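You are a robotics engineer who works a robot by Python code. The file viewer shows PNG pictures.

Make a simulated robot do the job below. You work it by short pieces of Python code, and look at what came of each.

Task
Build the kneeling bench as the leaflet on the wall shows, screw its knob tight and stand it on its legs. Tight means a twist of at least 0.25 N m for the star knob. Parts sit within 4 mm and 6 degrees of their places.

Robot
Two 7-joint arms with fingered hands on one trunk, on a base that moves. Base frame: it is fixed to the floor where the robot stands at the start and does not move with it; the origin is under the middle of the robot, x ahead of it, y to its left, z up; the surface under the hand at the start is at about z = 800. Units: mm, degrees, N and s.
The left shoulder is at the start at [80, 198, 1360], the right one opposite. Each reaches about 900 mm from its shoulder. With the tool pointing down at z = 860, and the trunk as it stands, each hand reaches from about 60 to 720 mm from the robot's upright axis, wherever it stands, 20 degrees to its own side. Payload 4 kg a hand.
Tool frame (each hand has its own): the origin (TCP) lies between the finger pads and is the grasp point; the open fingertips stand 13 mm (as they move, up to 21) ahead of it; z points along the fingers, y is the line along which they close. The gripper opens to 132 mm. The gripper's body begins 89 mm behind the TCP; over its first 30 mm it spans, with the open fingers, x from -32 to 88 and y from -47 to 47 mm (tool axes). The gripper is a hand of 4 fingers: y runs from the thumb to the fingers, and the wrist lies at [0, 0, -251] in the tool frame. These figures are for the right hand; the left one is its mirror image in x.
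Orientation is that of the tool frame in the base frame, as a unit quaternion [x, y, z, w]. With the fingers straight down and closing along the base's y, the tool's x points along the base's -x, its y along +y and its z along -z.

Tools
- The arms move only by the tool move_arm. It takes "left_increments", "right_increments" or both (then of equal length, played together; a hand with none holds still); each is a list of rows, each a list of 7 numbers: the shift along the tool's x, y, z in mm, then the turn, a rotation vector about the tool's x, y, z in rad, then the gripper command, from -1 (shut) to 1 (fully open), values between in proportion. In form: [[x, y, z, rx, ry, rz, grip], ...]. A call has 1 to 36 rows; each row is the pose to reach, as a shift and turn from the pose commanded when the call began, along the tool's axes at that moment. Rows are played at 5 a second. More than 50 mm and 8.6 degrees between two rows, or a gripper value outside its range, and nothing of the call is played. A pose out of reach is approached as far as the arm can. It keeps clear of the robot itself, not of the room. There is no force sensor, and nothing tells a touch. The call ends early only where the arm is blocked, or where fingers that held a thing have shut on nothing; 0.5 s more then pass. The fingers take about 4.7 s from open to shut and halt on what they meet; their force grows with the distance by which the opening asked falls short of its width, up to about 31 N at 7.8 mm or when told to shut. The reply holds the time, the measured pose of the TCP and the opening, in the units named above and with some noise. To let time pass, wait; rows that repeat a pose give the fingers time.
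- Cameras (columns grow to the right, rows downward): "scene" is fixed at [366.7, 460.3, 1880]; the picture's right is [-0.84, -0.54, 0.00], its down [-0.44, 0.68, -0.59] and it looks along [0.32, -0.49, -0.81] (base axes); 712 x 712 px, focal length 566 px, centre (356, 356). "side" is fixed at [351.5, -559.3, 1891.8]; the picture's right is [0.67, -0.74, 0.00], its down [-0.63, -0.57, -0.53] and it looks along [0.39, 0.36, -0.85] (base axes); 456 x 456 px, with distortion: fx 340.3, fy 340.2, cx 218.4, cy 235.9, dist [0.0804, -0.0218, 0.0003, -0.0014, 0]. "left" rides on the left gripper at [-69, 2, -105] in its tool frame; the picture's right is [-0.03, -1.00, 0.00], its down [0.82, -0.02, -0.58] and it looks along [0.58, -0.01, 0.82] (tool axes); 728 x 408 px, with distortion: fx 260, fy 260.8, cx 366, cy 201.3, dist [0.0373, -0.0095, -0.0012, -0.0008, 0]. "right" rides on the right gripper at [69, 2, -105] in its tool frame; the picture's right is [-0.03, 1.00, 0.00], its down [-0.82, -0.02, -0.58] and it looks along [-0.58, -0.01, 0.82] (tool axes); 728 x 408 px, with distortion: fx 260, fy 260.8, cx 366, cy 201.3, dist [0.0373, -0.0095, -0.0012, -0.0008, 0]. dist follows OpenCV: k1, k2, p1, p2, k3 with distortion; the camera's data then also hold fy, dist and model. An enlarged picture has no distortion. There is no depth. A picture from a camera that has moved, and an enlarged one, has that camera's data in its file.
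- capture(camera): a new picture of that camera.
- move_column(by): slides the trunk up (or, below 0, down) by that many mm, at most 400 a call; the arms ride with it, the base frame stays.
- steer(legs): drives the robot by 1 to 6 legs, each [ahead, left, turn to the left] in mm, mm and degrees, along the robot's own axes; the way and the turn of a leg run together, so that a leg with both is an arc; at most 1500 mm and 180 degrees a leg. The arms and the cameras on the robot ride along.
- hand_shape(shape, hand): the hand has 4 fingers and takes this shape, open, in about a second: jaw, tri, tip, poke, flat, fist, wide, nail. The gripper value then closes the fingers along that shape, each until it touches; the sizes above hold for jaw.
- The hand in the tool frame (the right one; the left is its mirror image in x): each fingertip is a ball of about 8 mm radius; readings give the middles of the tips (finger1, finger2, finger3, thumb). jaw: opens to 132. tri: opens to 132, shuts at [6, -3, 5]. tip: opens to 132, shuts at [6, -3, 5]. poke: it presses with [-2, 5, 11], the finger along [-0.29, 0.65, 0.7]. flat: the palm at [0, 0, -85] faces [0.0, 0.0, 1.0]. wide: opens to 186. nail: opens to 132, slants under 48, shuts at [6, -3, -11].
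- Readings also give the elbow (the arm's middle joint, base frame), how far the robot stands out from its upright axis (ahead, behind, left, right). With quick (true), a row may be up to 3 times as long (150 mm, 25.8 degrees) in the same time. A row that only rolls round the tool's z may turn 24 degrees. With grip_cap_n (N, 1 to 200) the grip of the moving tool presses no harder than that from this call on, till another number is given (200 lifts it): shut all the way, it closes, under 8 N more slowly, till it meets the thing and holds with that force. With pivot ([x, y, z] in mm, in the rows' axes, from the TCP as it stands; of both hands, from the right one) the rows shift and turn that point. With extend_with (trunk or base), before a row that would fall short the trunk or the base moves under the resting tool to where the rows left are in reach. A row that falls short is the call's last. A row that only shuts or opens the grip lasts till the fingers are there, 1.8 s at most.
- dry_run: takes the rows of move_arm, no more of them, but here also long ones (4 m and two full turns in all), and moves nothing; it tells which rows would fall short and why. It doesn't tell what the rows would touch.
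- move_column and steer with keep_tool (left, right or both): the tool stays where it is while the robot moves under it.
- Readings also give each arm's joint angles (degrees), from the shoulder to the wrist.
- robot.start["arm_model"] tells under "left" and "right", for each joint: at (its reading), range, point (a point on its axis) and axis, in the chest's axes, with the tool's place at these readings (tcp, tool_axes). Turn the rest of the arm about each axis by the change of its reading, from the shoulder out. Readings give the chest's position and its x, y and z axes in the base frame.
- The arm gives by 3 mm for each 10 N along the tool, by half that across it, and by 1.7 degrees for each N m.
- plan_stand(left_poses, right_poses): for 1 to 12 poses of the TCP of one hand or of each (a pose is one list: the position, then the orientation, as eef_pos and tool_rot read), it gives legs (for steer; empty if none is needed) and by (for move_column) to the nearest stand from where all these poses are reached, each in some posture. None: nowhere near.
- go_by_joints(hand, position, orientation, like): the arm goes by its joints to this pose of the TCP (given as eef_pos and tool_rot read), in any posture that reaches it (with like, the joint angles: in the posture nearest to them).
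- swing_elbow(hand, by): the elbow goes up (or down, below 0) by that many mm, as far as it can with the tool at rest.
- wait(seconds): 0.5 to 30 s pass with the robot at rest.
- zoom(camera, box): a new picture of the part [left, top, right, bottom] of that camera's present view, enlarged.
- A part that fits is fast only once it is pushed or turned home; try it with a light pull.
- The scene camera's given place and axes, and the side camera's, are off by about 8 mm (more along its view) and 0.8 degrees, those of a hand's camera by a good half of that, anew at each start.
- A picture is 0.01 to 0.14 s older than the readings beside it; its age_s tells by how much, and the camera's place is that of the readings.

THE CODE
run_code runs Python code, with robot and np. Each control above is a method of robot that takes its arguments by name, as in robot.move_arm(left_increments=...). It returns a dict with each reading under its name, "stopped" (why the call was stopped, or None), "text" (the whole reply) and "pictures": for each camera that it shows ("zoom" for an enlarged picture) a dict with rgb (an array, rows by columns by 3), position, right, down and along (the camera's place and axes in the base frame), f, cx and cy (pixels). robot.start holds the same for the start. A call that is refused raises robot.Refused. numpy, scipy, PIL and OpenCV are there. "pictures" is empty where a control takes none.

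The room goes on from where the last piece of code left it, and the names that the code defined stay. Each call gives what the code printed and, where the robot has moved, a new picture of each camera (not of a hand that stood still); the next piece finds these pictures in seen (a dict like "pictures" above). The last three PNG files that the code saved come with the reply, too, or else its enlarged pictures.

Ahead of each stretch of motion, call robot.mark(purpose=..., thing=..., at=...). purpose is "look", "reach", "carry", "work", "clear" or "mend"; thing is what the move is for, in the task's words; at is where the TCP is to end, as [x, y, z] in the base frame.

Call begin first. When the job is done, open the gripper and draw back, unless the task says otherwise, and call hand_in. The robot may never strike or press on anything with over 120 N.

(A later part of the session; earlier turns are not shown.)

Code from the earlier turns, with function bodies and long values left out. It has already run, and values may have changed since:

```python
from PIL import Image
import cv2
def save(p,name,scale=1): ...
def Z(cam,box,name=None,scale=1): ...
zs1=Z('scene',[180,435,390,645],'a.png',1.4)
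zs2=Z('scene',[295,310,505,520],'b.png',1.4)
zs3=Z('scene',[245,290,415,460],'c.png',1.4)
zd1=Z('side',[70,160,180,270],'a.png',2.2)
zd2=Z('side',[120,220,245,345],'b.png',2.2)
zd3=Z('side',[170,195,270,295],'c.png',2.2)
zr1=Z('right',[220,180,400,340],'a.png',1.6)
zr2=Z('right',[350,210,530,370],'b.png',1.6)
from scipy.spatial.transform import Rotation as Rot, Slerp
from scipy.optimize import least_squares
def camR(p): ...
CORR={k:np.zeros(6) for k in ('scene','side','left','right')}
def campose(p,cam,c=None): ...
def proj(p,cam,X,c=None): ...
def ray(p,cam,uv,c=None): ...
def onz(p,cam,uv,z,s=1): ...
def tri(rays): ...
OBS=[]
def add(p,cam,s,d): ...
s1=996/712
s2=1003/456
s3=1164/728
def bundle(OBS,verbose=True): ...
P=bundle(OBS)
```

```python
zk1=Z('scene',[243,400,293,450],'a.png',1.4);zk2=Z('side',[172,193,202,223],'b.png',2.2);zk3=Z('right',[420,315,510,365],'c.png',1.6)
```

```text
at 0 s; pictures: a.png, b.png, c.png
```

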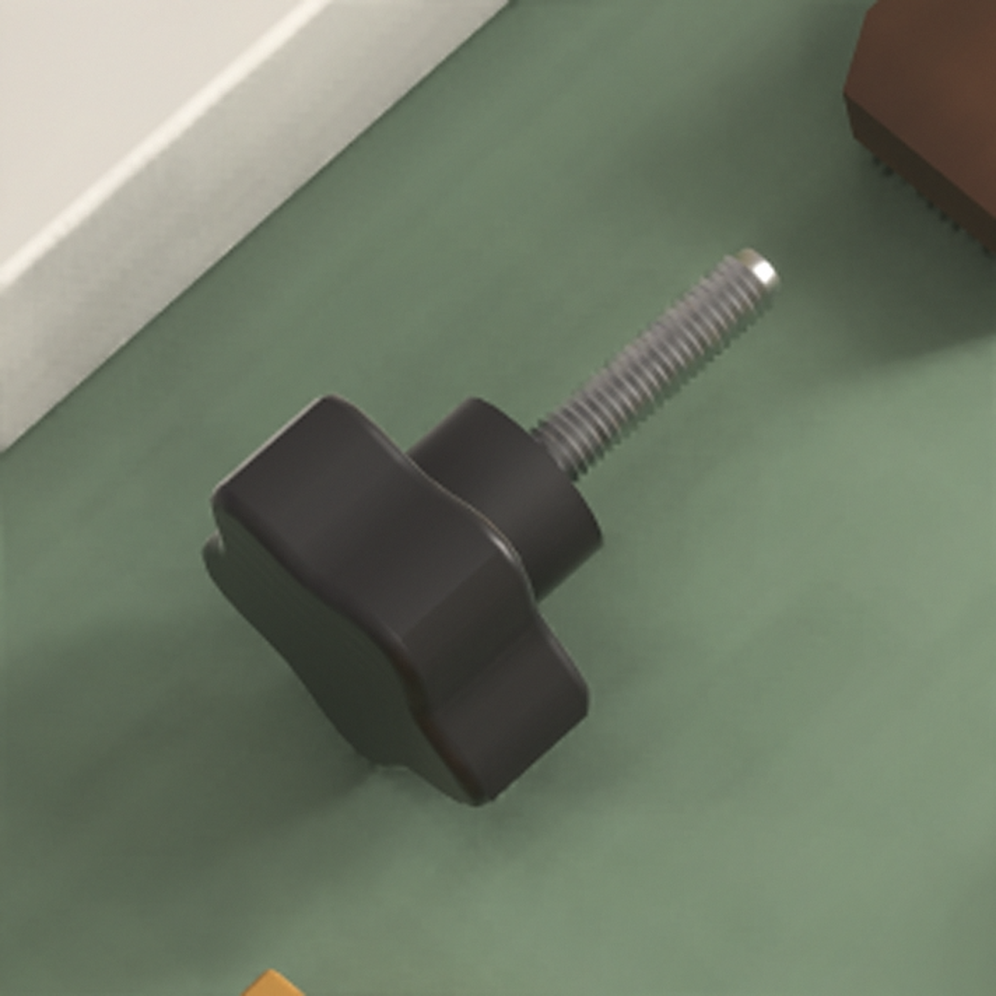

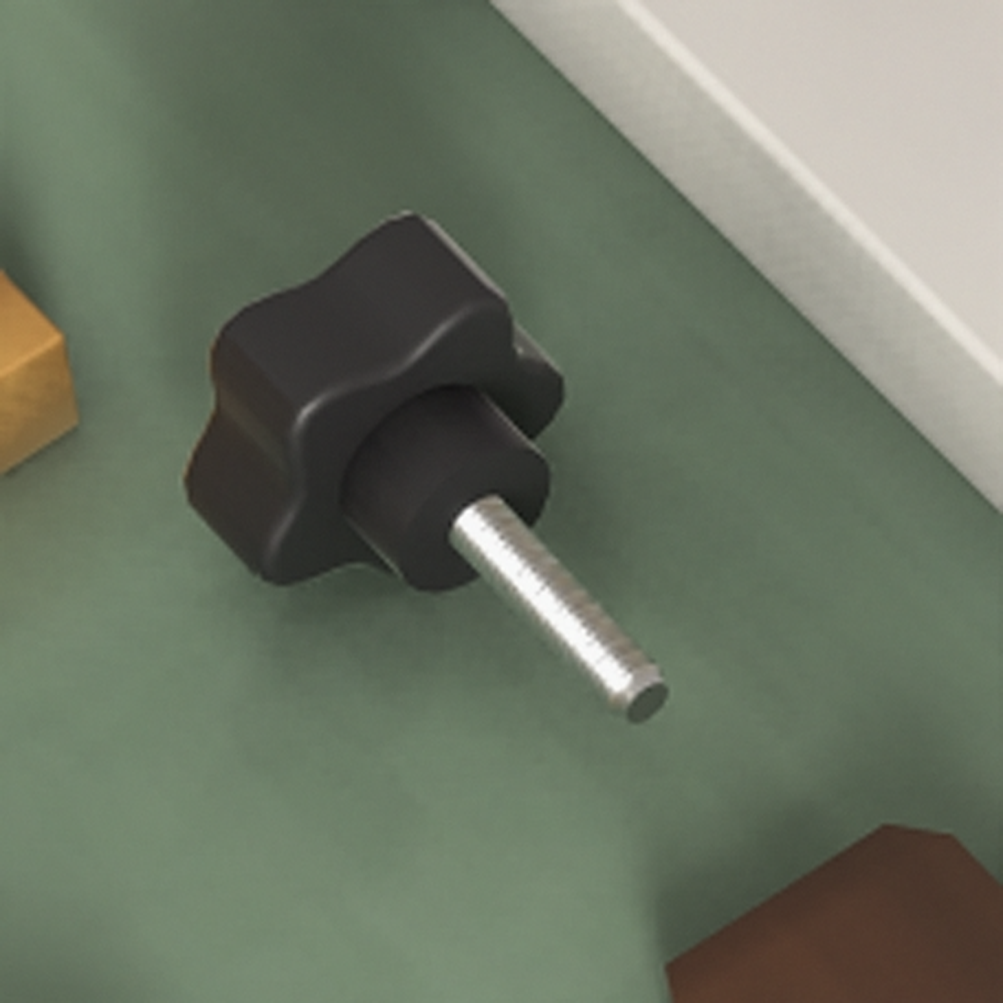

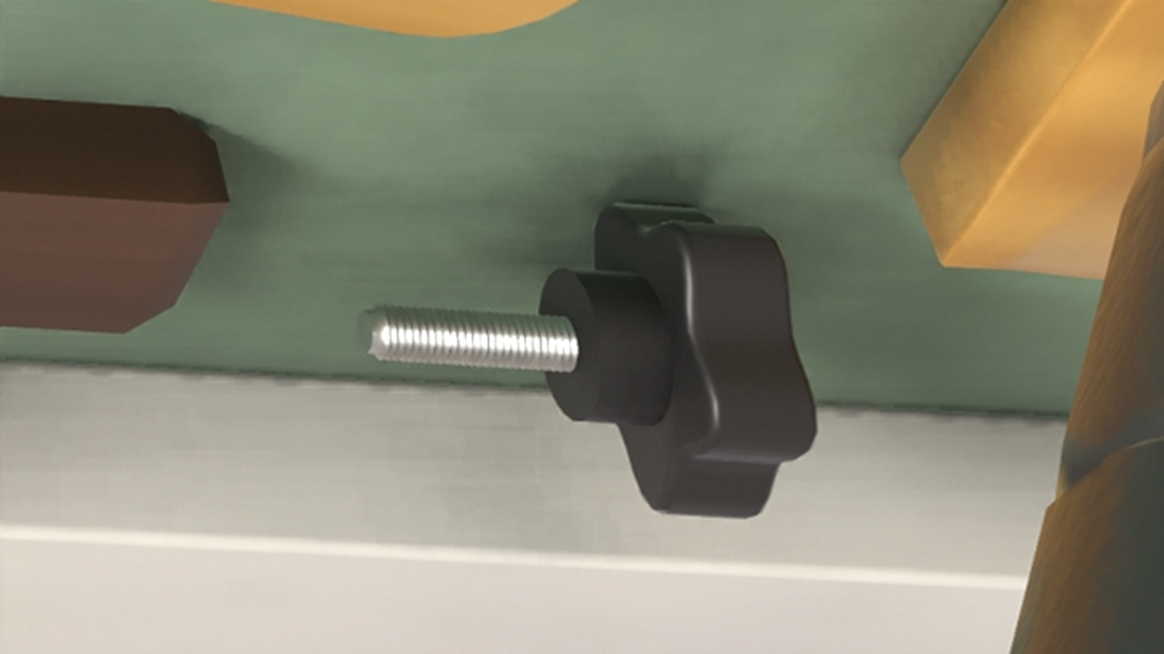

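```python
def T(*a):
    return tri([ray(p,c,np.array(uv)/s) for p,c,s,uv in a])
print('tip',T((zk1,'scene',s1,(764,268)),(zk2,'side',s2,(647,702)),(zk3,'right',s3,(366,333))))
print('studbase',T((zk2,'side',s2,(474,522)),(zk3,'right',s3,(566,344))))
print('leg corner top',T((zk1,'scene',s1,(272,969)),(zk2,'side',s2,(63,335)),(zk3,'right',s3,(943,264))))
print('leg corner bot',T((zk2,'side',s2,(78,424)),(zk3,'right',s3,(902,160))))
print('bar corner top',T((zk1,'scene',s1,(844,95)),(zk2,'side',s2,(888,824)),(zk3,'right',s3,(176,304))))
print('bar corner top2',T((zk2,'side',s2,(666,967)),(zk3,'right',s3,(229,201))))
print('bar corner top3',T((zk2,'side',s2,(951,835)),(zk3,'right',s3,(127,332))))
for uv in [(220,270),(288,228),(306,231),(929,889),(933,910),(863,961),(838,954)]: print('bar',onz(zd3,'side',uv,828.5,s2))
S0=robot.start['pictures']['scene'];D0=robot.start['pictures']['side']
for uv in [(160,498),(329,671),(457,233),(580,299)]: print('table',onz(S0,'scene',uv,811))
for uv in [(61,224),(160,168),(353,358),(237,455),(263,455)]: print('table',onz(D0,'side',uv,811))
def ortho(p,cam,z,x0,x1,y0,y1,res=1.):
    xs=np.arange(x1,x0,-res);ys=np.arange(y1,y0,-res)
    X,Y=np.meshgrid(xs,ys,indexing='ij')
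    uv=proj(p,cam,np.c_[X.ravel(),Y.ravel(),np.full(X.size,z)]).astype(np.float32)-.5
    im=cv2.remap(np.asarray(p['rgb']).astype(np.uint8),uv[:,0].reshape(X.shape),uv[:,1].reshape(X.shape),cv2.INTER_CUBIC)
    return im
im=ortho(S0,'scene',820,200,1200,-700,500)
for x in range(200,1200,100): cv2.line(im,(0,1200-x),(1200,1200-x),(0,0,255),1);cv2.putText(im,str(x),(2,1200-x-2),0,.5,(255,0,0))
for y in range(-700,500,100): cv2.line(im,(500-y,0),(500-y,1000),(0,0,255),1);cv2.putText(im,str(y),(500-y,15),0,.5,(255,0,0))
Image.fromarray(im).save('a.png')
zh1=Z('scene',[420,430,640,650],'b.png',1.4);zh2=Z('side',[0,200,150,350],'c.png',2.2)
```

```text
tip (array([845.  ,  35.55, 834.65]), [0.0889306393981126, 0.15797493248441205, 0.1556252954266627])
studbase (array([849.84,  68.17, 834.42]), [0.41869896409900564, 0.4186989640989614])
leg corner top (array([839.99, 127.43, 827.74]), [0.23894933889084213, 0.399706373206288, 0.3680202150188407])
leg corner bot (array([839.99, 127.7 , 810.44]), [0.3297926769121769, 0.3297926769121734])
bar corner top (array([856.02,   9.06, 823.96]), [0.09164470022776147, 0.09499980545200622, 0.04821539898945067])
bar corner top2 (array([824.71,  13.66, 824.26]), [0.1698787790139437, 0.16987877901398074])
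bar corner top3 (array([858.23,   0.82, 827.28]), [0.03289941515706018, 0.0328994151572831])
bar [822.97  11.56 828.5 ]
bar [854.13   5.91 828.5 ]
bar [857.7   -0.15 828.5 ]
bar [ 802.14 -344.35  828.5 ]
bar [ 796.99 -350.1   828.5 ]
bar [ 766.84 -344.16  828.5 ]
bar [ 763.21 -336.38  828.5 ]
table [941.28 311.17 811.  ]
table [486.38 378.   811.  ]
table [ 796.91 -699.15  811.  ]
table [ 424.15 -645.14  811.  ]
table [493.22 380.56 811.  ]
table [939.13 317.7  811.  ]
table [ 800.88 -690.38  811.  ]
table [ 381.68 -588.71  811.  ]
table [ 427.52 -638.98  811.  ]
at 0 s; pictures: a.png, b.png, c.png
```

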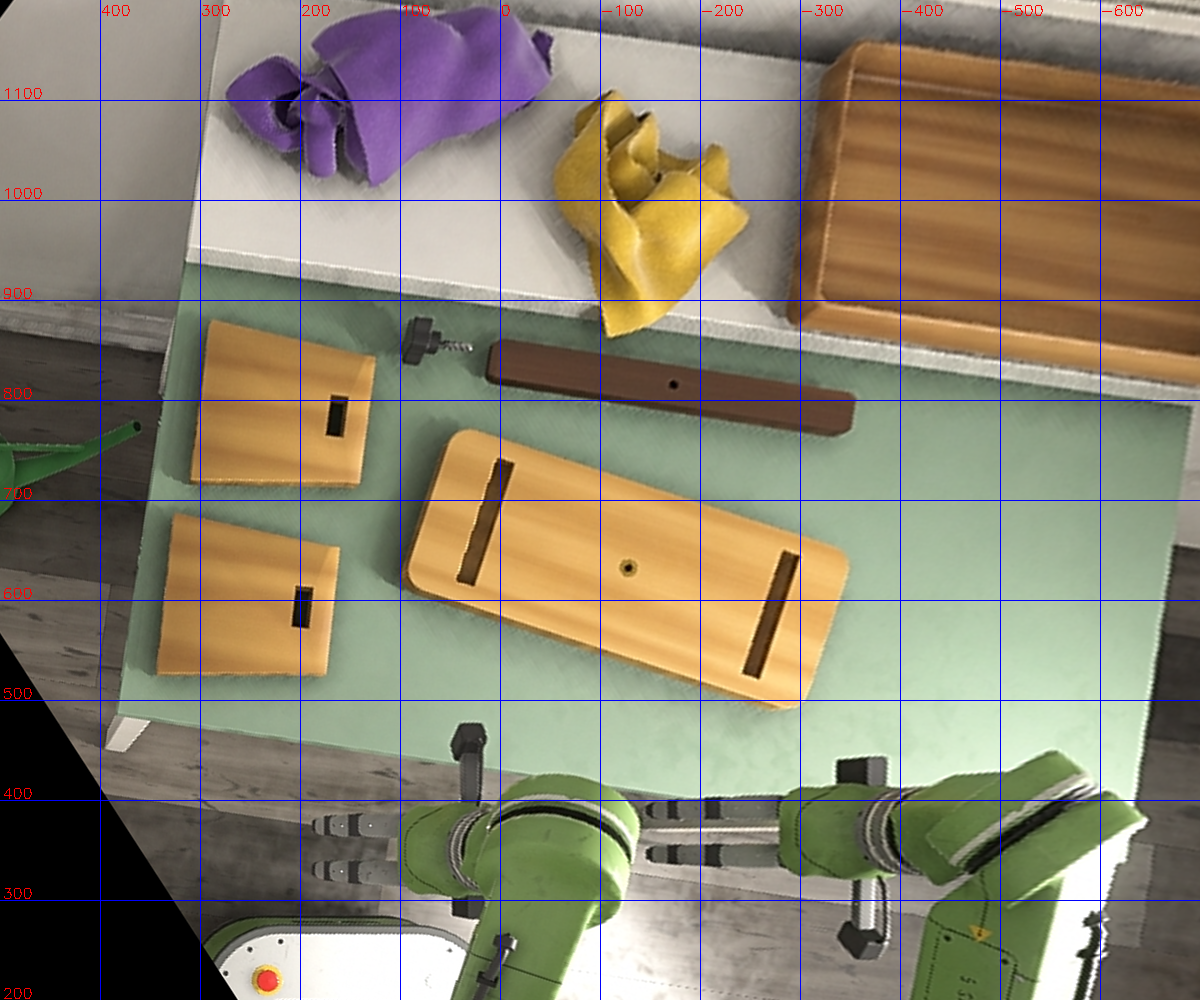

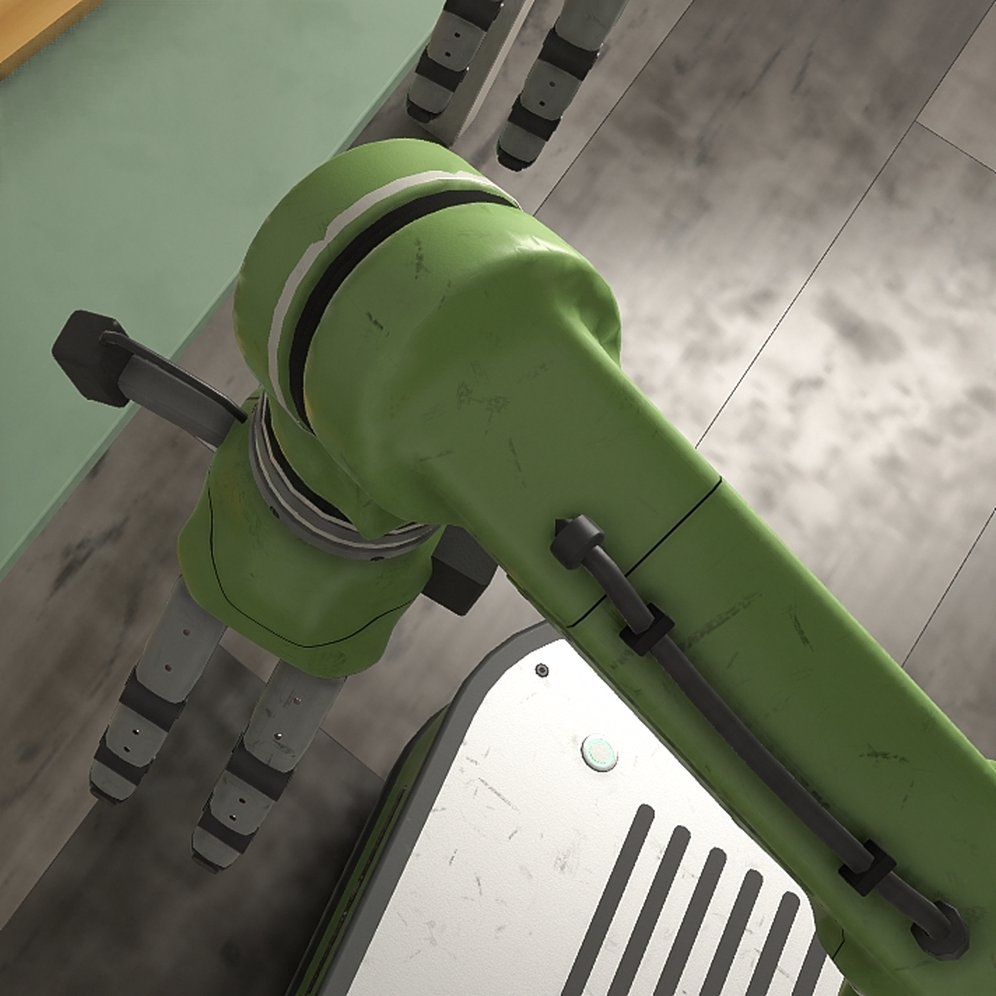

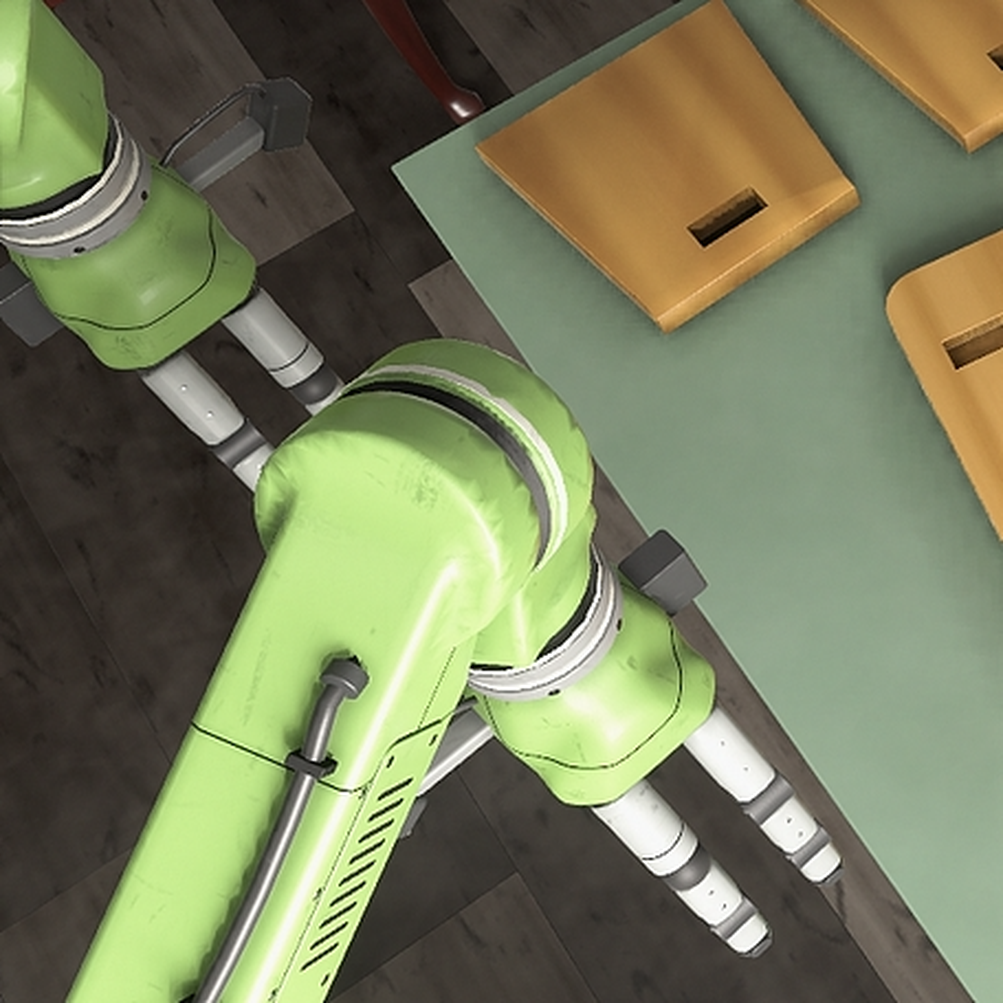

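```python
AM=robot.start['arm_model']
def fk(hand,q,allp=False):
    m=AM[hand];R=np.eye(3);t=np.zeros(3);pts=[]
    for i in range(7):
        a=np.array(m['axis'][i]);a=a/np.linalg.norm(a);p=np.array(m['point'][i])
        pts.append(R@p+t)
        th=np.radians(q[i]-m['at'][i]);K=np.array([[0,-a[2],a[1]],[a[2],0,-a[0]],[-a[1],a[0],0]])
        Ri=np.eye(3)+np.sin(th)*K+(1-np.cos(th))*K@K
        t=t+R@(p-Ri@p);R=R@Ri
    out=(R@np.array(m['tcp'])+t,R@Rot.from_matrix(np.array(m['tool_axes']).T).as_matrix())
    return out+(np.array(pts),) if allp else out
def Rz(d): return Rot.from_euler('z',d,degrees=True).as_matrix()
def Rax(a,d): a=np.array(a,float); return Rot.from_rotvec(a/np.linalg.norm(a)*np.radians(d)).as_matrix()
def ik(hand,p,R,q0,stand):
    Rb=Rz(stand[2]);pc=Rb.T@(np.array(p)-np.array([stand[0],stand[1],stand[3]]));Rc=Rb.T@R
    lo,hi=np.array(AM[hand]['range']).T; q0=np.clip(q0,lo+.01,hi-.01)
    def f(q):
        a,b=fk(hand,q);return np.r_[a-pc,300*Rot.from_matrix(b@Rc.T).as_rotvec(),0.03*(q-q0)]
    s=least_squares(f,q0,bounds=(lo,hi),max_nfev=40);return s.x,np.linalg.norm(s.fun[:6])
def frame(x,z):
    x=np.array(x,float);z=np.array(z,float);z/=np.linalg.norm(z);x=x-z*(x@z);x/=np.linalg.norm(x);return np.array([x,np.cross(z,x),z]).T
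up=np.array([0,0,1.])
cL=np.mean([P[k] for k in 'EFGH'],0);cR=np.mean([P[k] for k in 'ABCD'],0);C=(cL+cR)/2
u=cL-cR;u[2]=0;print(np.linalg.norm(u));u/=np.linalg.norm(u);v=np.cross(u,up);print(C,u,v)
def legframe(n):
    a=(P[n+'_np']+P[n+'_nm'])/2;b=(P[n+'_wp']+P[n+'_wm'])/2;d=b-a;d[2]=0;L=np.linalg.norm(d);return a,d/L,L
stand=[201,21,-18.2,1260]
def follow(hand,poses,q,stand,every=1):
    for i,(p,R) in enumerate(poses):
        q,e=ik(hand,p,R,q,stand)
        if i%every==0 or i==len(poses)-1 or e>1: print(i,np.round(p),np.round(q),round(e,1))
    return q
def lin(p0,R0,p1,R1,n):
    rv=Rot.from_matrix(R1@R0.T).as_rotvec()
    return [(np.array(p0)+(np.array(p1)-p0)*s,Rot.from_rotvec(rv*s).as_matrix()@R0) for s in np.arange(1,n+1)/n]
qL=np.array(AM['left']['at']);qR=np.array(AM['right']['at'])
def world(hand,q,stand):
    a,b=fk(hand,q);Rb=Rz(stand[2]);return Rb@a+np.array([stand[0],stand[1],stand[3]]),Rb@b
p0,R0=world('left',qL,stand)
a,d,L=legframe('n');print(a,d,L);g=a+115*d;g[2]=822;Rg=frame(-d,-up)
q=follow('left',lin(p0,R0,g,Rg,4),qL,stand)
Ri=frame(-up,-u);pi_=cR+103*up
yaw=np.degrees(np.arctan2(u[1],u[0])-np.arctan2(d[1],d[0]))
for Y in (yaw+180,yaw-180):
    print('Y',Y)
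    ps=[(g+150*up+(pi_+50*up-g-150*up)*s,Rz(Y*s)@Rg@Rax([0,1,0],-90*s)) for s in np.linspace(0,1,9)]
    print(np.round(ps[-1][1]-Ri,2).ravel())
    q2=follow('left',ps+[(pi_,Ri),(C+103*up,Ri),(cL+103*up,Ri)],q,stand)
```

```text
295.14716037917265
[ 628.69 -120.29  833.82] [0.31 0.95 0.  ] [ 0.95 -0.31  0.  ]
[588.27 169.82 827.27] [0.1  0.99 0.  ] 166.00941872820584
0 [589. 116. 888.] [   3.  -57.   85.   88.  113.  157. -135.] 0.0
1 [593. 172. 866.] [  16.  -52.   75.   93.  113.  156. -121.] 0.0
2 [597. 228. 844.] [  28.  -46.   66.   95.  114.  155. -107.] 0.0
3 [600. 284. 822.] [ 39. -37.  56.  95. 116. 153. -91.] 0.0
Y 167.7364373579303
[ 0. -0. -0.  0. -0.  0.  0.  0. -0.]
0 [600. 284. 972.] [  39.  -60.   95.   88.  106.  164. -101.] 37.5
1 [598. 216. 974.] [ 16. -65.  95.  92.  93. 164. -64.] 44.4
2 [596. 148. 976.] [  0. -61.  95.  79.  89. 164. -30.] 98.2
3 [594.  80. 978.] [ -7.  -6.  95.   2. 100. 164.   6.] 128.9
4 [591.  12. 980.] [ -9.  -7.  95.   2. 122. 164.  38.] 137.4
5 [589. -56. 982.] [ -9.  -6.  95.   2. 148. 164.  69.] 107.0
6 [ 587. -124.  984.] [ -6.  -0.  88.   2. 164. 164.  88.] 36.6
7 [ 585. -192.  986.] [ -5.   7.  82.   2. 164. 164.  96.] 131.9
8 [ 583. -260.  988.] [-17.  33. -12. 127. 164. 164. 162.] 228.5
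9 [ 583. -260.  938.] [-14.  30. -12. 119. 164. 164. 150.] 242.0
10 [ 629. -120.  937.] [  2.  29. -26. 120. 164. 164. 130.] 216.1
11 [675.  20. 935.] [ 29.  73. -26.   2. 164. 164.  56.] 101.7
Y -192.2635626420697
[ 0.  0. -0.  0. -0. -0. -0.  0. -0.]
0 [600. 284. 972.] [  39.  -60.   95.   88.  106.  164. -101.] 37.5
1 [598. 216. 974.] [  16.  -66.   95.   97.   94.  164. -108.] 12.8
2 [596. 148. 976.] [  -9.  -66.   87.  107.   91.  156. -106.] 0.0
3 [594.  80. 978.] [-30. -60.  71. 119.  96. 139. -99.] 0.0
4 [591.  12. 980.] [-41. -56.  55. 129. 111. 114. -92.] 0.0
5 [589. -56. 982.] [-37. -53.  42. 134. 140.  81. -96.] 0.0
6 [ 587. -124.  984.] [ -33.  -25.    5.  147.  164.   73. -116.] 31.4
7 [ 585. -192.  986.] [ -45.  -10.   -8.  147.  164.   68. -115.] 120.6
8 [ 583. -260.  988.] [-14.  17. -18. 109. 113. -91.  45.] 0.1
9 [ 583. -260.  938.] [-14.  17. -21. 101. 115. -91.  35.] 0.0
10 [ 629. -120.  937.] [   8.   16.  -21.  103.  133. -121.   50.] 0.0
11 [675.  20. 935.] [  28.   27.  -26.   95.  164. -161.   77.] 5.4
at 0 s; pictures: none, as the robot has not moved
```

```python
def nrm(a): a=np.array(a,float); return a/np.linalg.norm(a)
def rodr(a,th):
    K=np.array([[0,-a[2],a[1]],[a[2],0,-a[0]],[-a[1],a[0],0]]);return np.eye(3)+np.sin(th)*K+(1-np.cos(th))*K@K
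def sub1(a,p,q):
    p=p-a*(a@p);q=q-a*(a@q);return np.arctan2(a@np.cross(p,q),p@q)
def wrap(d): return (np.array(d)+180)%360-180
MD={}
for h in AM:
    m=AM[h];A=[nrm(a) for a in m['axis']];Pt=np.array(m['point']);R0_=Rot.from_matrix(np.array(m['tool_axes']).T).as_matrix()
    MD[h]=(A,Pt,R0_,R0_.T@(Pt[5]-np.array(m['tcp'])),np.array(m['at']),np.array(m['range']))
def aik(hand,p,R,stand,pitch,br):
    # pitch: forearm axis below the horizontal (deg); br: sign of J6
    A,Pt,R0_,wt,at,rg=MD[hand]
    Rb=Rz(stand[2]);pc=Rb.T@(np.array(p)-np.array([stand[0],stand[1],stand[3]]));Rc=Rb.T@R
    w=pc+Rc@wt
    t1=sub1(A[0],Pt[5]-Pt[1],w-Pt[1]);R1=rodr(A[0],t1);w0=R1.T@(w-Pt[1])
    hdir=nrm([A[4][0],A[4][1],0]);sg=1 if hdir[0]>0 else -1
    f0=A[4]*sg;f=hdir*sg*np.cos(np.radians(pitch))-up*np.sin(np.radians(pitch))
    ts=sub1(A[1],f0,f);Rs=rodr(A[1],ts);e=w0-Rs@(Pt[5]-Pt[3])
    l1=Pt[2]-Pt[1];l2=Pt[3]-Pt[2];c=(e@e-l1@l1-l2@l2)/(2*np.linalg.norm(l1)*np.linalg.norm(l2))
    if abs(c)>1: return None,-999
    b0=sub1(A[1],l1,l2);t3=np.sign(b0)*np.arccos(c)-b0
    t2=sub1(A[1],l1+rodr(A[1],t3)@l2,e);t4=ts-t2-t3
    W=(R1@Rs).T@Rc@R0_.T; z=W@A[6]
    k=A[5];par=k*(k@A[6]);per=A[6]-par;a_=A[4]@per;b_=A[4]@np.cross(k,per);c_=A[4]@z-A[4]@par
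    r=np.hypot(a_,b_)
    if abs(c_)>r: return None,-100
    for s in(1,-1):
        t6=np.arctan2(b_,a_)+s*np.arccos(c_/r)
        if np.sign(wrap(at[5]+np.degrees(t6)))==br: break
    t5=sub1(A[4],rodr(k,t6)@A[6],z);W7=(rodr(A[4],t5)@rodr(k,t6)).T@W
    t7=sub1(A[6],np.array([1.,0,0]),W7@np.array([1.,0,0]))
    q=wrap(at+np.degrees([t1,t2,t3,t4,t5,t6,t7]))
    return q,min((q-rg[:,0]).min(),(rg[:,1]-q).min())
def show(hand,p,R,stand,br=1,tag=''):
    o=[(pt,)+aik(hand,p,R,stand,pt,br) for pt in range(-60,90,3)]
    ok=[x for x in o if x[2]>0];b=max(o,key=lambda x:x[2])
    print(tag,np.round(p),'pitch',(ok[0][0],ok[-1][0]) if ok else None,'best',b[0],None if b[1] is None else np.round(b[1]),round(b[2]))
def mkstand(D,uu,h,hd=-18.2): b=C-D*v+uu*u; return [b[0],b[1],hd,h]
def sm(s): s=np.clip(s,0,1); return s*s*(3-2*s)
stand=mkstand(480,30,1300);print(stand)
for n,c in (('n',cR),('f',cL)):
    a,d,L=legframe(n);g=a+115*d;g[2]=822;Rg=frame(-d,-up);pi_=c+103*up
    Y=np.degrees(np.arctan2(u[1],u[0])-np.arctan2(d[1],d[0]))-180
    show('left',g,Rg,stand,1,'grasp')
    for s in np.linspace(0,1,11):
        show('left',g+60*up+(pi_+50*up-g-60*up)*s,Rz(Y*s)@Rg@Rax([0,1,0],-90*min(1,s*2)),stand)
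    show('left',pi_,Ri,stand,1,'ins')
    show('left',pi_,frame(-up,u),stand,1,'ins outward')
```

```text
[np.float64(182.11822542940234), np.float64(58.23946242233454), -18.2, 1300]
grasp [600. 284. 822.] pitch (-27, -3) best -18 [ 31. -35.  52.  91. 127. 138. -71.] 26
 [600. 284. 882.] pitch (-27, -15) best -21 [ 31. -47.  77.  82. 123. 144. -76.] 18
 [598. 230. 893.] pitch (-33, -15) best -24 [  4. -48.  67.  96. 107. 141. -73.] 18
 [597. 175. 903.] pitch (-33, -12) best -27 [-23. -37.  40. 114.  87. 141. -74.] 23
 [595. 121. 914.] pitch (-24, -6) best -18 [-46. -40.  35. 113.  81. 125. -59.] 26
 [593.  66. 925.] pitch (-9, 3) best -9 [-60. -33.  12. 120.  74. 108. -44.] 27
 [591.  12. 935.] pitch (6, 15) best 6 [-62. -40.  17. 107.  65.  81. -17.] 26
 [590. -43. 946.] pitch (6, 15) best 6 [-49. -45.  21. 108.  71.  42.  -1.] 21
 [588. -97. 956.] pitch (3, 12) best 3 [-30. -44.  25. 106. -33.   4. 121.] 22
 [ 586. -152.  967.] pitch (0, 15) best 6 [-19. -52.  60.  76. -91.  38. 159.] 13
 [ 584. -206.  978.] pitch (-6, 15) best 9 [ -16.  -41.   78.   44. -101.   65.  151.] 17
 [ 583. -260.  988.] pitch (-6, 15) best 6 [ -17.  -11.   61.   34. -113.   87.  148.] 24
ins [ 583. -260.  938.] pitch (3, 21) best 12 [ -17.   -5.   49.   34. -112.   87.  142.] 30
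ins outward [ 583. -260.  938.] pitch None best -60 None -999
grasp [791. 249. 822.] pitch (-18, 6) best -15 [ 22.  12.  27.  66. 131. 133. -59.] 31
 [791. 249. 882.] pitch (-27, -3) best -15 [ 22.   1.  62.  42. 131. 133. -59.] 31
 [780. 226. 892.] pitch (-30, -6) best -21 [ 10.  -7.  57.  60. 114. 132. -71.] 32
 [768. 203. 903.] pitch (-30, -9) best -24 [ -1. -16.  48.  82. 108. 118. -74.] 46
 [756. 180. 913.] pitch (-24, 0) best -21 [ -9. -24.  31. 104. 112.  90. -67.] 42
 [745. 157. 923.] pitch (-9, 6) best -9 [ -8. -34.  20. 112. 118.  49. -50.] 32
 [733. 135. 934.] pitch (6, 18) best 6 [  7. -40.  22. 102. -19.   7. 105.] 26
 [721. 112. 944.] pitch (3, 15) best 9 [ 25. -52.  49.  84. -91.  46. 154.] 14
 [710.  89. 954.] pitch (-3, 21) best 6 [  33.  -46.   54.   75. -109.   78.  151.] 20
 [698.  66. 965.] pitch (-6, 18) best 6 [  34.  -38.   64.   58. -122.  103.  142.] 28
 [686.  43. 975.] pitch (-6, 18) best -3 [  30.  -12.   35.   70. -133.  125.  139.] 31
 [675.  20. 985.] pitch (-6, 15) best -6 [  23.   15.    3.   78. -148.  149.  126.] 15
ins [675.  20. 935.] pitch (6, 21) best 6 [  23.    9.   19.   56. -153.  149.  113.] 11
ins outward [675.  20. 935.] pitch None best 39 [-40.  60.  -3.  -6.  34. 173. -37.] -9
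at 0 s; pictures: none, as the robot has not moved
```

```python
def uv(p): return np.round([(np.array(p)-C)@u,(np.array(p)-C)@v])
bd=nrm([0.157,0.988,0]);bc=P['bh'].copy();bc[2]=823
kd=nrm([0.147,0.989,0]);kc=np.array([853,89,834.])
print(uv(bc),uv(kc),uv([490,379,0]),uv([347,-628,0]))
for h in (1360,1320):
    print('h',h)
    st=mkstand(470,-140,h);print(st)
    for n in 'nf':
        a,d,L=legframe(n);g=a+115*d;g[2]=822;show('left',g,frame(-d,-up),st,1,'grasp'+n+str(uv(g)))
    show('left',cL+103*up,frame(-up,u),st,1,'insL')
    show('left',cL+160*up,frame(-up,u),st,1,'insL+')
    st=mkstand(470,-470,h)
    show('left',cR+103*up,frame(-up,u),st,1,'insR')
    st=mkstand(460,0,h)
    show('right',bc-70*bd,frame(-bd,-up),st,1,'bar')
    for uu in (-427,-200,-43,100): show('right',C+uu*u+22*up,frame(-u,-up),st,1,'bar%d'%uu)
    show('left',kc,frame(-kd,-up)@Rax([0,1,0],20),st,1,'knob')
    show('left',C+80*up,frame(-up,v)@Rax([0,1,0],20),st,1,'knob ins')
    show('right',C+55*up,frame(-v,-up),st,1,'screw')
    show('left',cL+75*up,frame(-up,-u),st,1,'flip');show('left',cL+75*up,frame(-up,-u),st,-1,'flip')
    show('right',cR+75*up,frame(up,u),st,1,'flip');show('right',cR+75*up,frame(up,u),st,-1,'flip')
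```

```text
[ 12. 189.] [269. 148.] [ 431. -288.] [-570. -109.]
h 1360
[np.float64(138.47963633064919), np.float64(-106.36817270274153), -18.2, 1360]
graspn[ 375. -154.] [600. 284. 822.] pitch (-12, 15) best -12 [ 53.   1.  18.  83. 134. 128. -86.] 30
graspf[402.  39.] [791. 249. 822.] pitch (6, 18) best 6 [ 39.  38.  10.  36. 149. 101. -59.] 15
insL [675.  20. 935.] pitch (18, 30) best 24 [-22.   7.  35.  24.  43. 143. -30.] 21
insL+ [675.  20. 992.] pitch (3, 24) best 15 [-22.  -4.  51.  27.  38. 146. -42.] 18
insR [ 583. -260.  938.] pitch (15, 30) best 21 [-18.   3.  35.  31.  46. 136. -29.] 28
bar [ 801. -237.  823.] pitch None best -60 None -999
bar-427 [ 495. -526.  856.] pitch (-15, 9) best -15 [ 31.  11.  17.  77. 131. 133. -80.] 31
bar-200 [ 566. -310.  856.] pitch (-21, 6) best -15 [  0. -11.  39.  78. 131. 133. -49.] 31
bar-43 [ 615. -161.  856.] pitch (-18, 9) best -15 [-22.  -2.  31.  76. 131. 133. -27.] 31
bar100 [660. -25. 856.] pitch (-12, 9) best -12 [-38.  20.  11.  70. 135. 128.  -8.] 29
knob [853.  89. 834.] pitch None best 3 [ 17.  34.   8.  44. 165. 109. -43.] -1
knob ins [ 629. -120.  914.] pitch (0, 24) best 0 [-54. -25.  16.  99.  96.  66. -32.] 41
screw [ 629. -120.  889.] pitch (-24, 3) best -15 [-27.  -6.  49.  61. 131. 133.  69.] 31
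flip [675.  20. 907.] pitch None best 39 [  28.   22.   29.   -0. -166.  145.   80.] -2
flip [675.  20. 907.] pitch (27, 36) best 30 [  28.   18.   20.   22.  138. -151.   29.] 13
flip [ 583. -260.  910.] pitch None best 36 [  28.   19.   30.    5. -167.  147.   81.] -3
flip [ 583. -260.  910.] pitch (24, 36) best 30 [  28.   17.   23.   20.  138. -151.   29.] 13
h 1320
[np.float64(138.47963633064919), np.float64(-106.36817270274153), -18.2, 1320]
graspn[ 375. -154.] [600. 284. 822.] pitch (-21, 6) best -15 [ 53.  -9.  40.  74. 131. 133. -90.] 31
graspf[402.  39.] [791. 249. 822.] pitch (-3, 9) best -3 [ 39.  36.  10.  47. 142. 114. -65.] 22
insL [675.  20. 935.] pitch (9, 24) best 18 [-22.  -1.  48.  25.  40. 145. -38.] 19
insL+ [675.  20. 992.] pitch (-3, 18) best 12 [-22.  -9.  66.  22.  36. 146. -46.] 18
insR [ 583. -260.  938.] pitch (6, 24) best 15 [-18.  -5.  47.  33.  43. 137. -36.] 27
bar [ 801. -237.  823.] pitch (15, 18) best 15 [-14.  64.  -6.  17. 154.  89. -22.] 10
bar-427 [ 495. -526.  856.] pitch (-21, 3) best -15 [ 31.  -2.  49.  58. 131. 133. -80.] 31
bar-200 [ 566. -310.  856.] pitch (-27, -3) best -15 [  0. -22.  63.  63. 131. 133. -49.] 31
bar-43 [ 615. -161.  856.] pitch (-24, 0) best -15 [-22. -13.  58.  60. 131. 133. -27.] 31
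bar100 [660. -25. 856.] pitch (-18, 3) best -15 [-38.  12.  33.  60. 131. 133. -11.] 31
knob [853.  89. 834.] pitch (-6, 0) best -6 [ 17.  36.   2.  58. 158. 121. -46.] 6
knob ins [ 629. -120.  914.] pitch (-9, 15) best -6 [-54. -30.  25. 101.  99.  69. -39.] 36
screw [ 629. -120.  889.] pitch (-27, -6) best -18 [-27.  -9.  62.  56. 127. 138.  65.] 26
flip [675.  20. 907.] pitch None best 30 [  28.    9.   48.    4. -167.  151.   84.] -3
flip [675.  20. 907.] pitch (15, 30) best 24 [  28.    7.   40.   19.  144. -155.   39.] 9
flip [ 583. -260.  910.] pitch None best 30 [  28.    8.   49.    2. -167.  151.   84.] -3
flip [ 583. -260.  910.] pitch (15, 30) best 24 [  28.    6.   42.   18.  144. -155.   39.] 9
at 0 s; pictures: none, as the robot has not moved
```

```python
ST=robot.start; CMD={}; GRIP={'left':1.,'right':1.}
def meas(h,r=None):
    r=r or ST; return np.array(r[h+'_eef_pos'],float),Rot.from_quat(r[h+'_tool_rot']).as_matrix()
def upd(r,hands=('left','right'),sync=()):
    global ST; ST=r
    for h in sync: CMD[h]=meas(h)
    print('t',r['clock'],'stopped',r['stopped'],'base',r['robot x, y, heading'],'chest',r['chest position'])
    for h in hands:
        p,R=meas(h)
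        print(h,p,'err',p-CMD[h][0],np.degrees(Rot.from_matrix(R@CMD[h][1].T).as_rotvec()),'w',r[h+'_gripper_width'],'q',r[h+'_joint angles'],'\n  tips',r[h+'_fingertips'])
    return r
def curstand(): return [ST['chest position'][0],ST['chest position'][1],ST['robot x, y, heading'][2],ST['chest position'][2]]
def legto(st):
    x,y,hd=ST['robot x, y, heading'];x,y=ST['chest position'][:2];th=np.radians(st[2]-hd)
    d=Rz(-hd-np.degrees(th)/2)@np.array([st[0]-x,st[1]-y,0])/np.sinc(th/2/np.pi)
    return [float(d[0]),float(d[1]),float(np.degrees(th))]
S1=mkstand(470,-145,1360)
a,d,L=legframe('n');g=a+115*d;g[2]=822
robot.mark(purpose='reach',thing='first leg',at=g.tolist())
print(S1,legto(S1))
r=upd(robot.steer(legs=[legto(S1)]),sync=('left','right'))
r1=r
r=upd(robot.hand_shape(shape='wide',hand='left'));print(r['text'])
```

```text
[np.float64(136.91676796891835), np.float64(-111.117640302789), -18.2, 1360] [153.5547660576715, -89.32835663048134, -18.2]
t 2.1 stopped None base [137.4, -115.3, -18.3] chest [138.2, -115.8, 1361.0]
left [ 524.1  -79.3 1007.2] err [0. 0. 0.] [0. 0. 0.] w 132.1 q [-8.1, -58.3, 95.2, 79.1, 112.7, 156.5, -149.2] 
  tips [[-18.9, 74.2, 5.0], [17.9, 73.2, 4.6], [18.0, -73.8, 4.8], [-17.4, -74.2, 5.2]]
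right [ 448.8 -349.1 1007.5] err [0. 0. 0.] [0. 0. 0.] w 131.7 q [-14.8, -49.0, 90.9, 76.1, 105.8, 163.9, 30.6] 
  tips [[18.1, 74.1, 4.5], [-18.0, 74.4, 5.2], [-17.6, -74.0, 6.3], [18.2, -73.9, 4.8]]
t 3.0 stopped None base [137.2, -115.1, -18.3] chest [137.0, -115.6, 1359.6]
left [ 522.8  -76.8 1008.4] err [-1.3  2.5  1.2] [-0.13 -0.09  0.  ] w 186.1 q [-8.1, -58.4, 95.2, 79.1, 112.7, 156.5, -149.2] 
  tips [[-18.2, 100.8, -12.5], [18.2, 100.8, -11.7], [17.5, -100.6, -12.1], [-18.0, -101.2, -14.2]]
right [ 447.1 -346.  1008.5] err [-1.7  3.1  1. ] [-0.13 -0.09  0.  ] w 131.7 q [-14.8, -49.0, 90.8, 76.2, 105.8, 163.9, 30.6] 
  tips [[18.1, 74.1, 4.5], [-18.0, 74.4, 5.2], [-17.6, -74.0, 6.3], [18.2, -73.9, 4.8]]
clock: 3.0
left_eef_pos: [522.8, -76.8, 1008.4]
left_tool_rot: [0.162, 0.987, -0.001, 0.0]
left_gripper_width: 186.1
left_shape: wide
left_fingertips: [[-18.2, 100.8, -12.5], [18.2, 100.8, -11.7], [17.5, -100.6, -12.1], [-18.0, -101.2, -14.2]]
left_joint angles: [-8.1, -58.4, 95.2, 79.1, 112.7, 156.5, -149.2]
left_elbow: [264.8, 50.9, 1159.2]
right_eef_pos: [447.1, -346.0, 1008.5]
right_tool_rot: [0.161, 0.987, 0.0, 0.0]
right_gripper_width: 131.7
right_shape: jaw
right_fingertips: [[18.1, 74.1, 4.5], [-18.0, 74.4, 5.2], [-17.6, -74.0, 6.3], [18.2, -73.9, 4.8]]
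right_joint angles: [-14.8, -49.0, 90.8, 76.2, 105.8, 163.9, 30.6]
right_elbow: [160.9, -327.4, 1150.5]
trunk travel left (down, up): [-769.0, 71.0]
robot x, y, heading: [137.2, -115.1, -18.3]
stands out: [449.0, 275.0, 277.0, 296.0]
chest position: [137.0, -115.6, 1359.6]
chest axes: [[0.9476, -0.3194, -0.0006], [0.3194, 0.9476, -0.0002], [0.0007, 0.0, 1.0]]
at 3 s; pictures: scene, right, left, side
```

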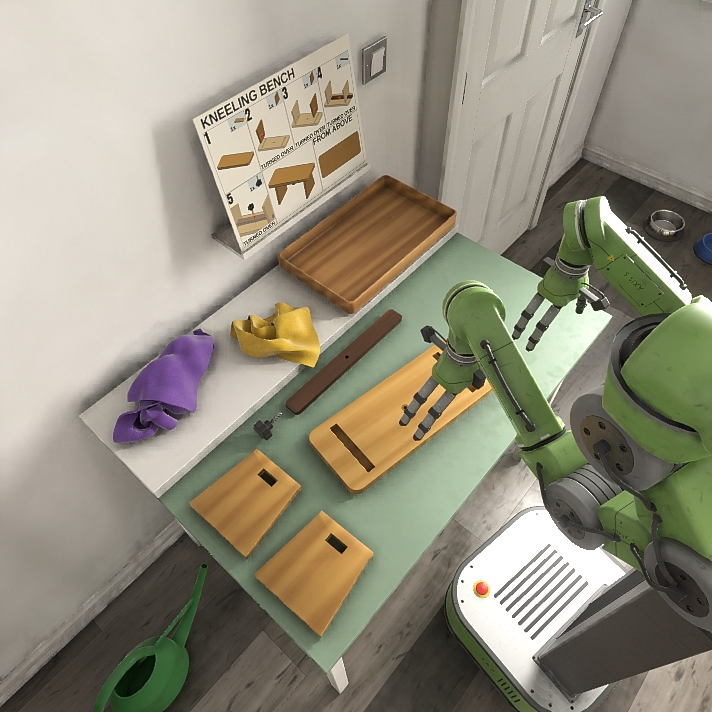

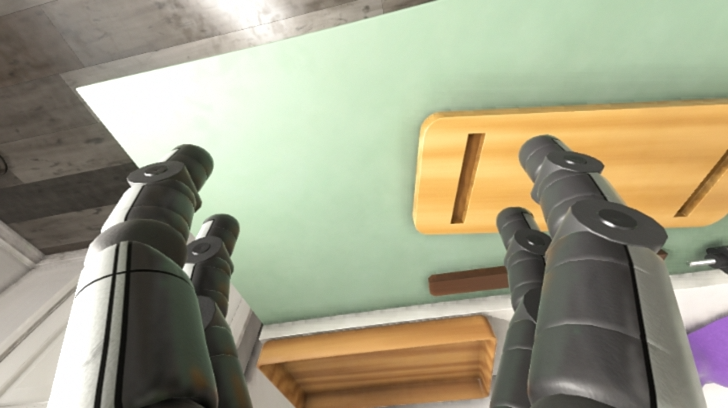

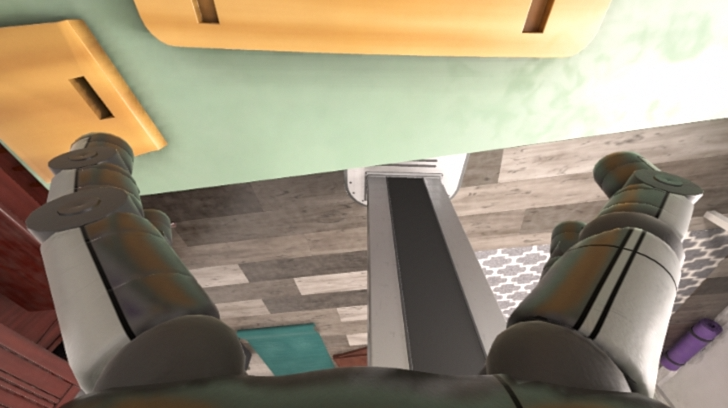

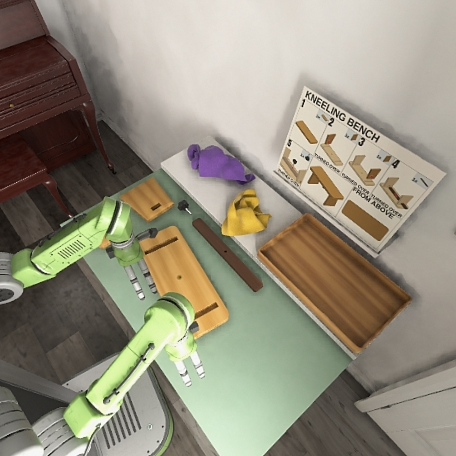

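```python
import time
for i in range(4):
    c=robot.capture(camera='left');print(c.keys() if i==0 else '',c['pictures']['left']['position'],c['pictures']['left']['along'],c.get('clock'))
za=Z('left',[0,0,364,204],'a.png',1.6);zb=Z('left',[450,0,728,156],'b.png',1.6);zc=Z('right',[400,100,728,285],'c.png',1.6)
```

```text
dict_keys(['stopped', 'text', 'taken', 'pictures']) [ 588.   -98.4 1113.1] [-0.55  0.17 -0.82] None
 [ 588.   -98.4 1113.1] [-0.55  0.17 -0.82] None
 [ 588.   -98.4 1113.1] [-0.55  0.17 -0.82] None
 [ 588.   -98.4 1113.1] [-0.55  0.17 -0.82] None
at 3 s; pictures: a.png, b.png, c.png
```

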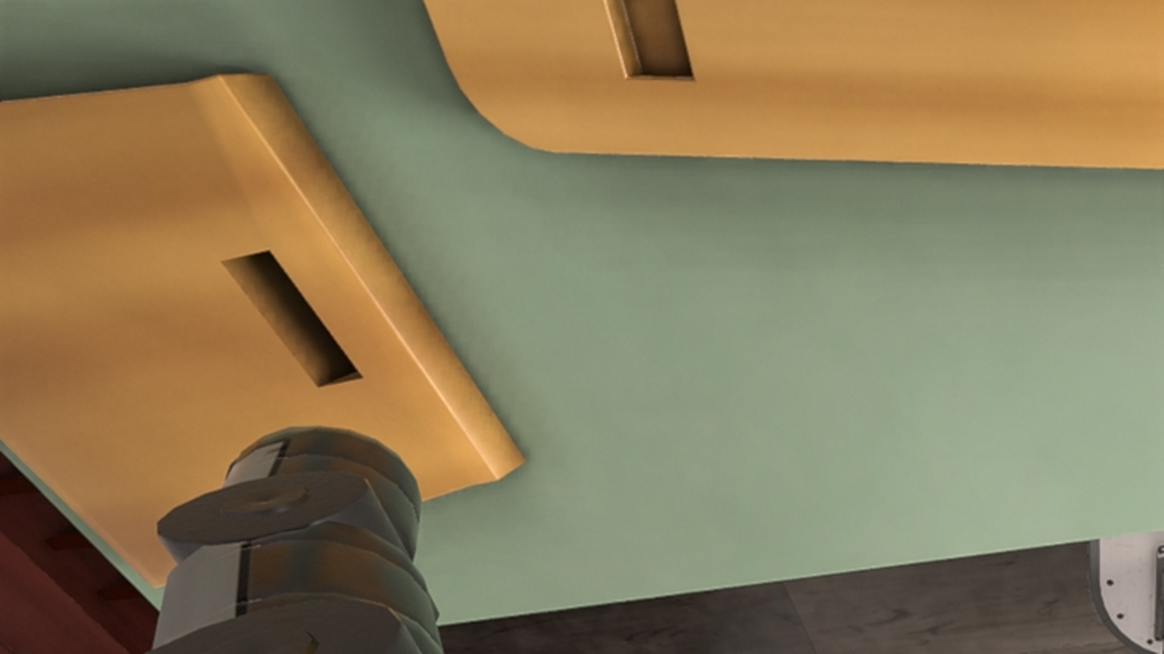

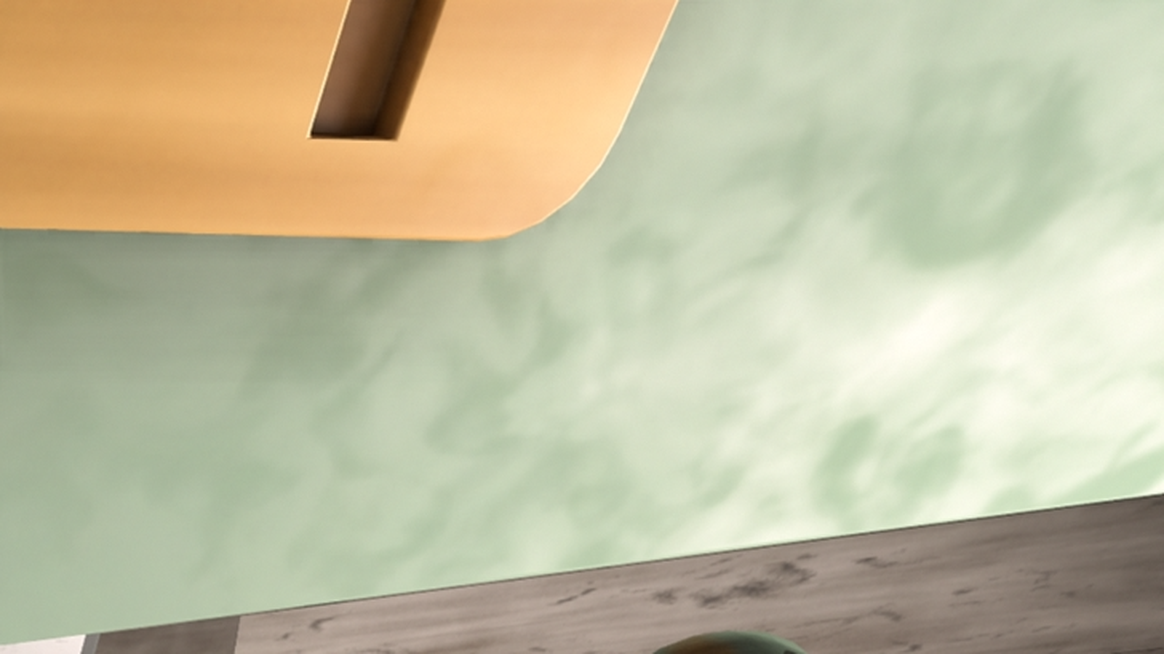

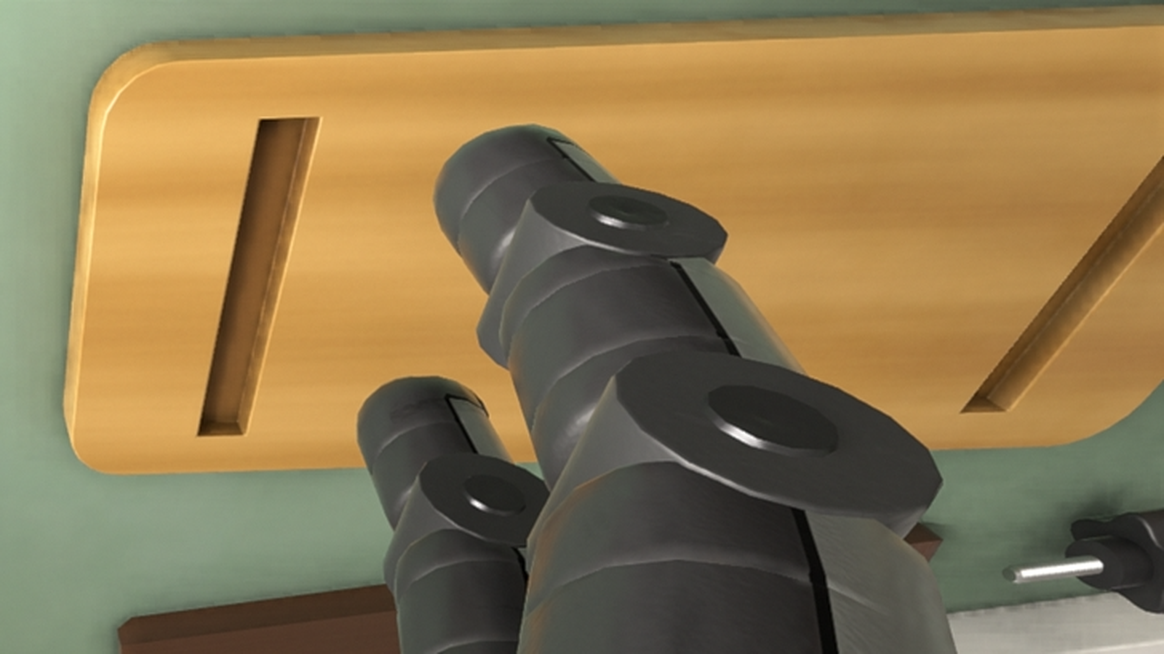

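```python
zh1=Z('scene',[380,300,530,450],'a.png',1.4);zh2=Z('side',[80,200,190,310],'b.png',2.2);zh3=Z('scene',[495,230,625,360],'c.png',1.4)
```

```text
at 3 s; pictures: a.png, b.png, c.png
```

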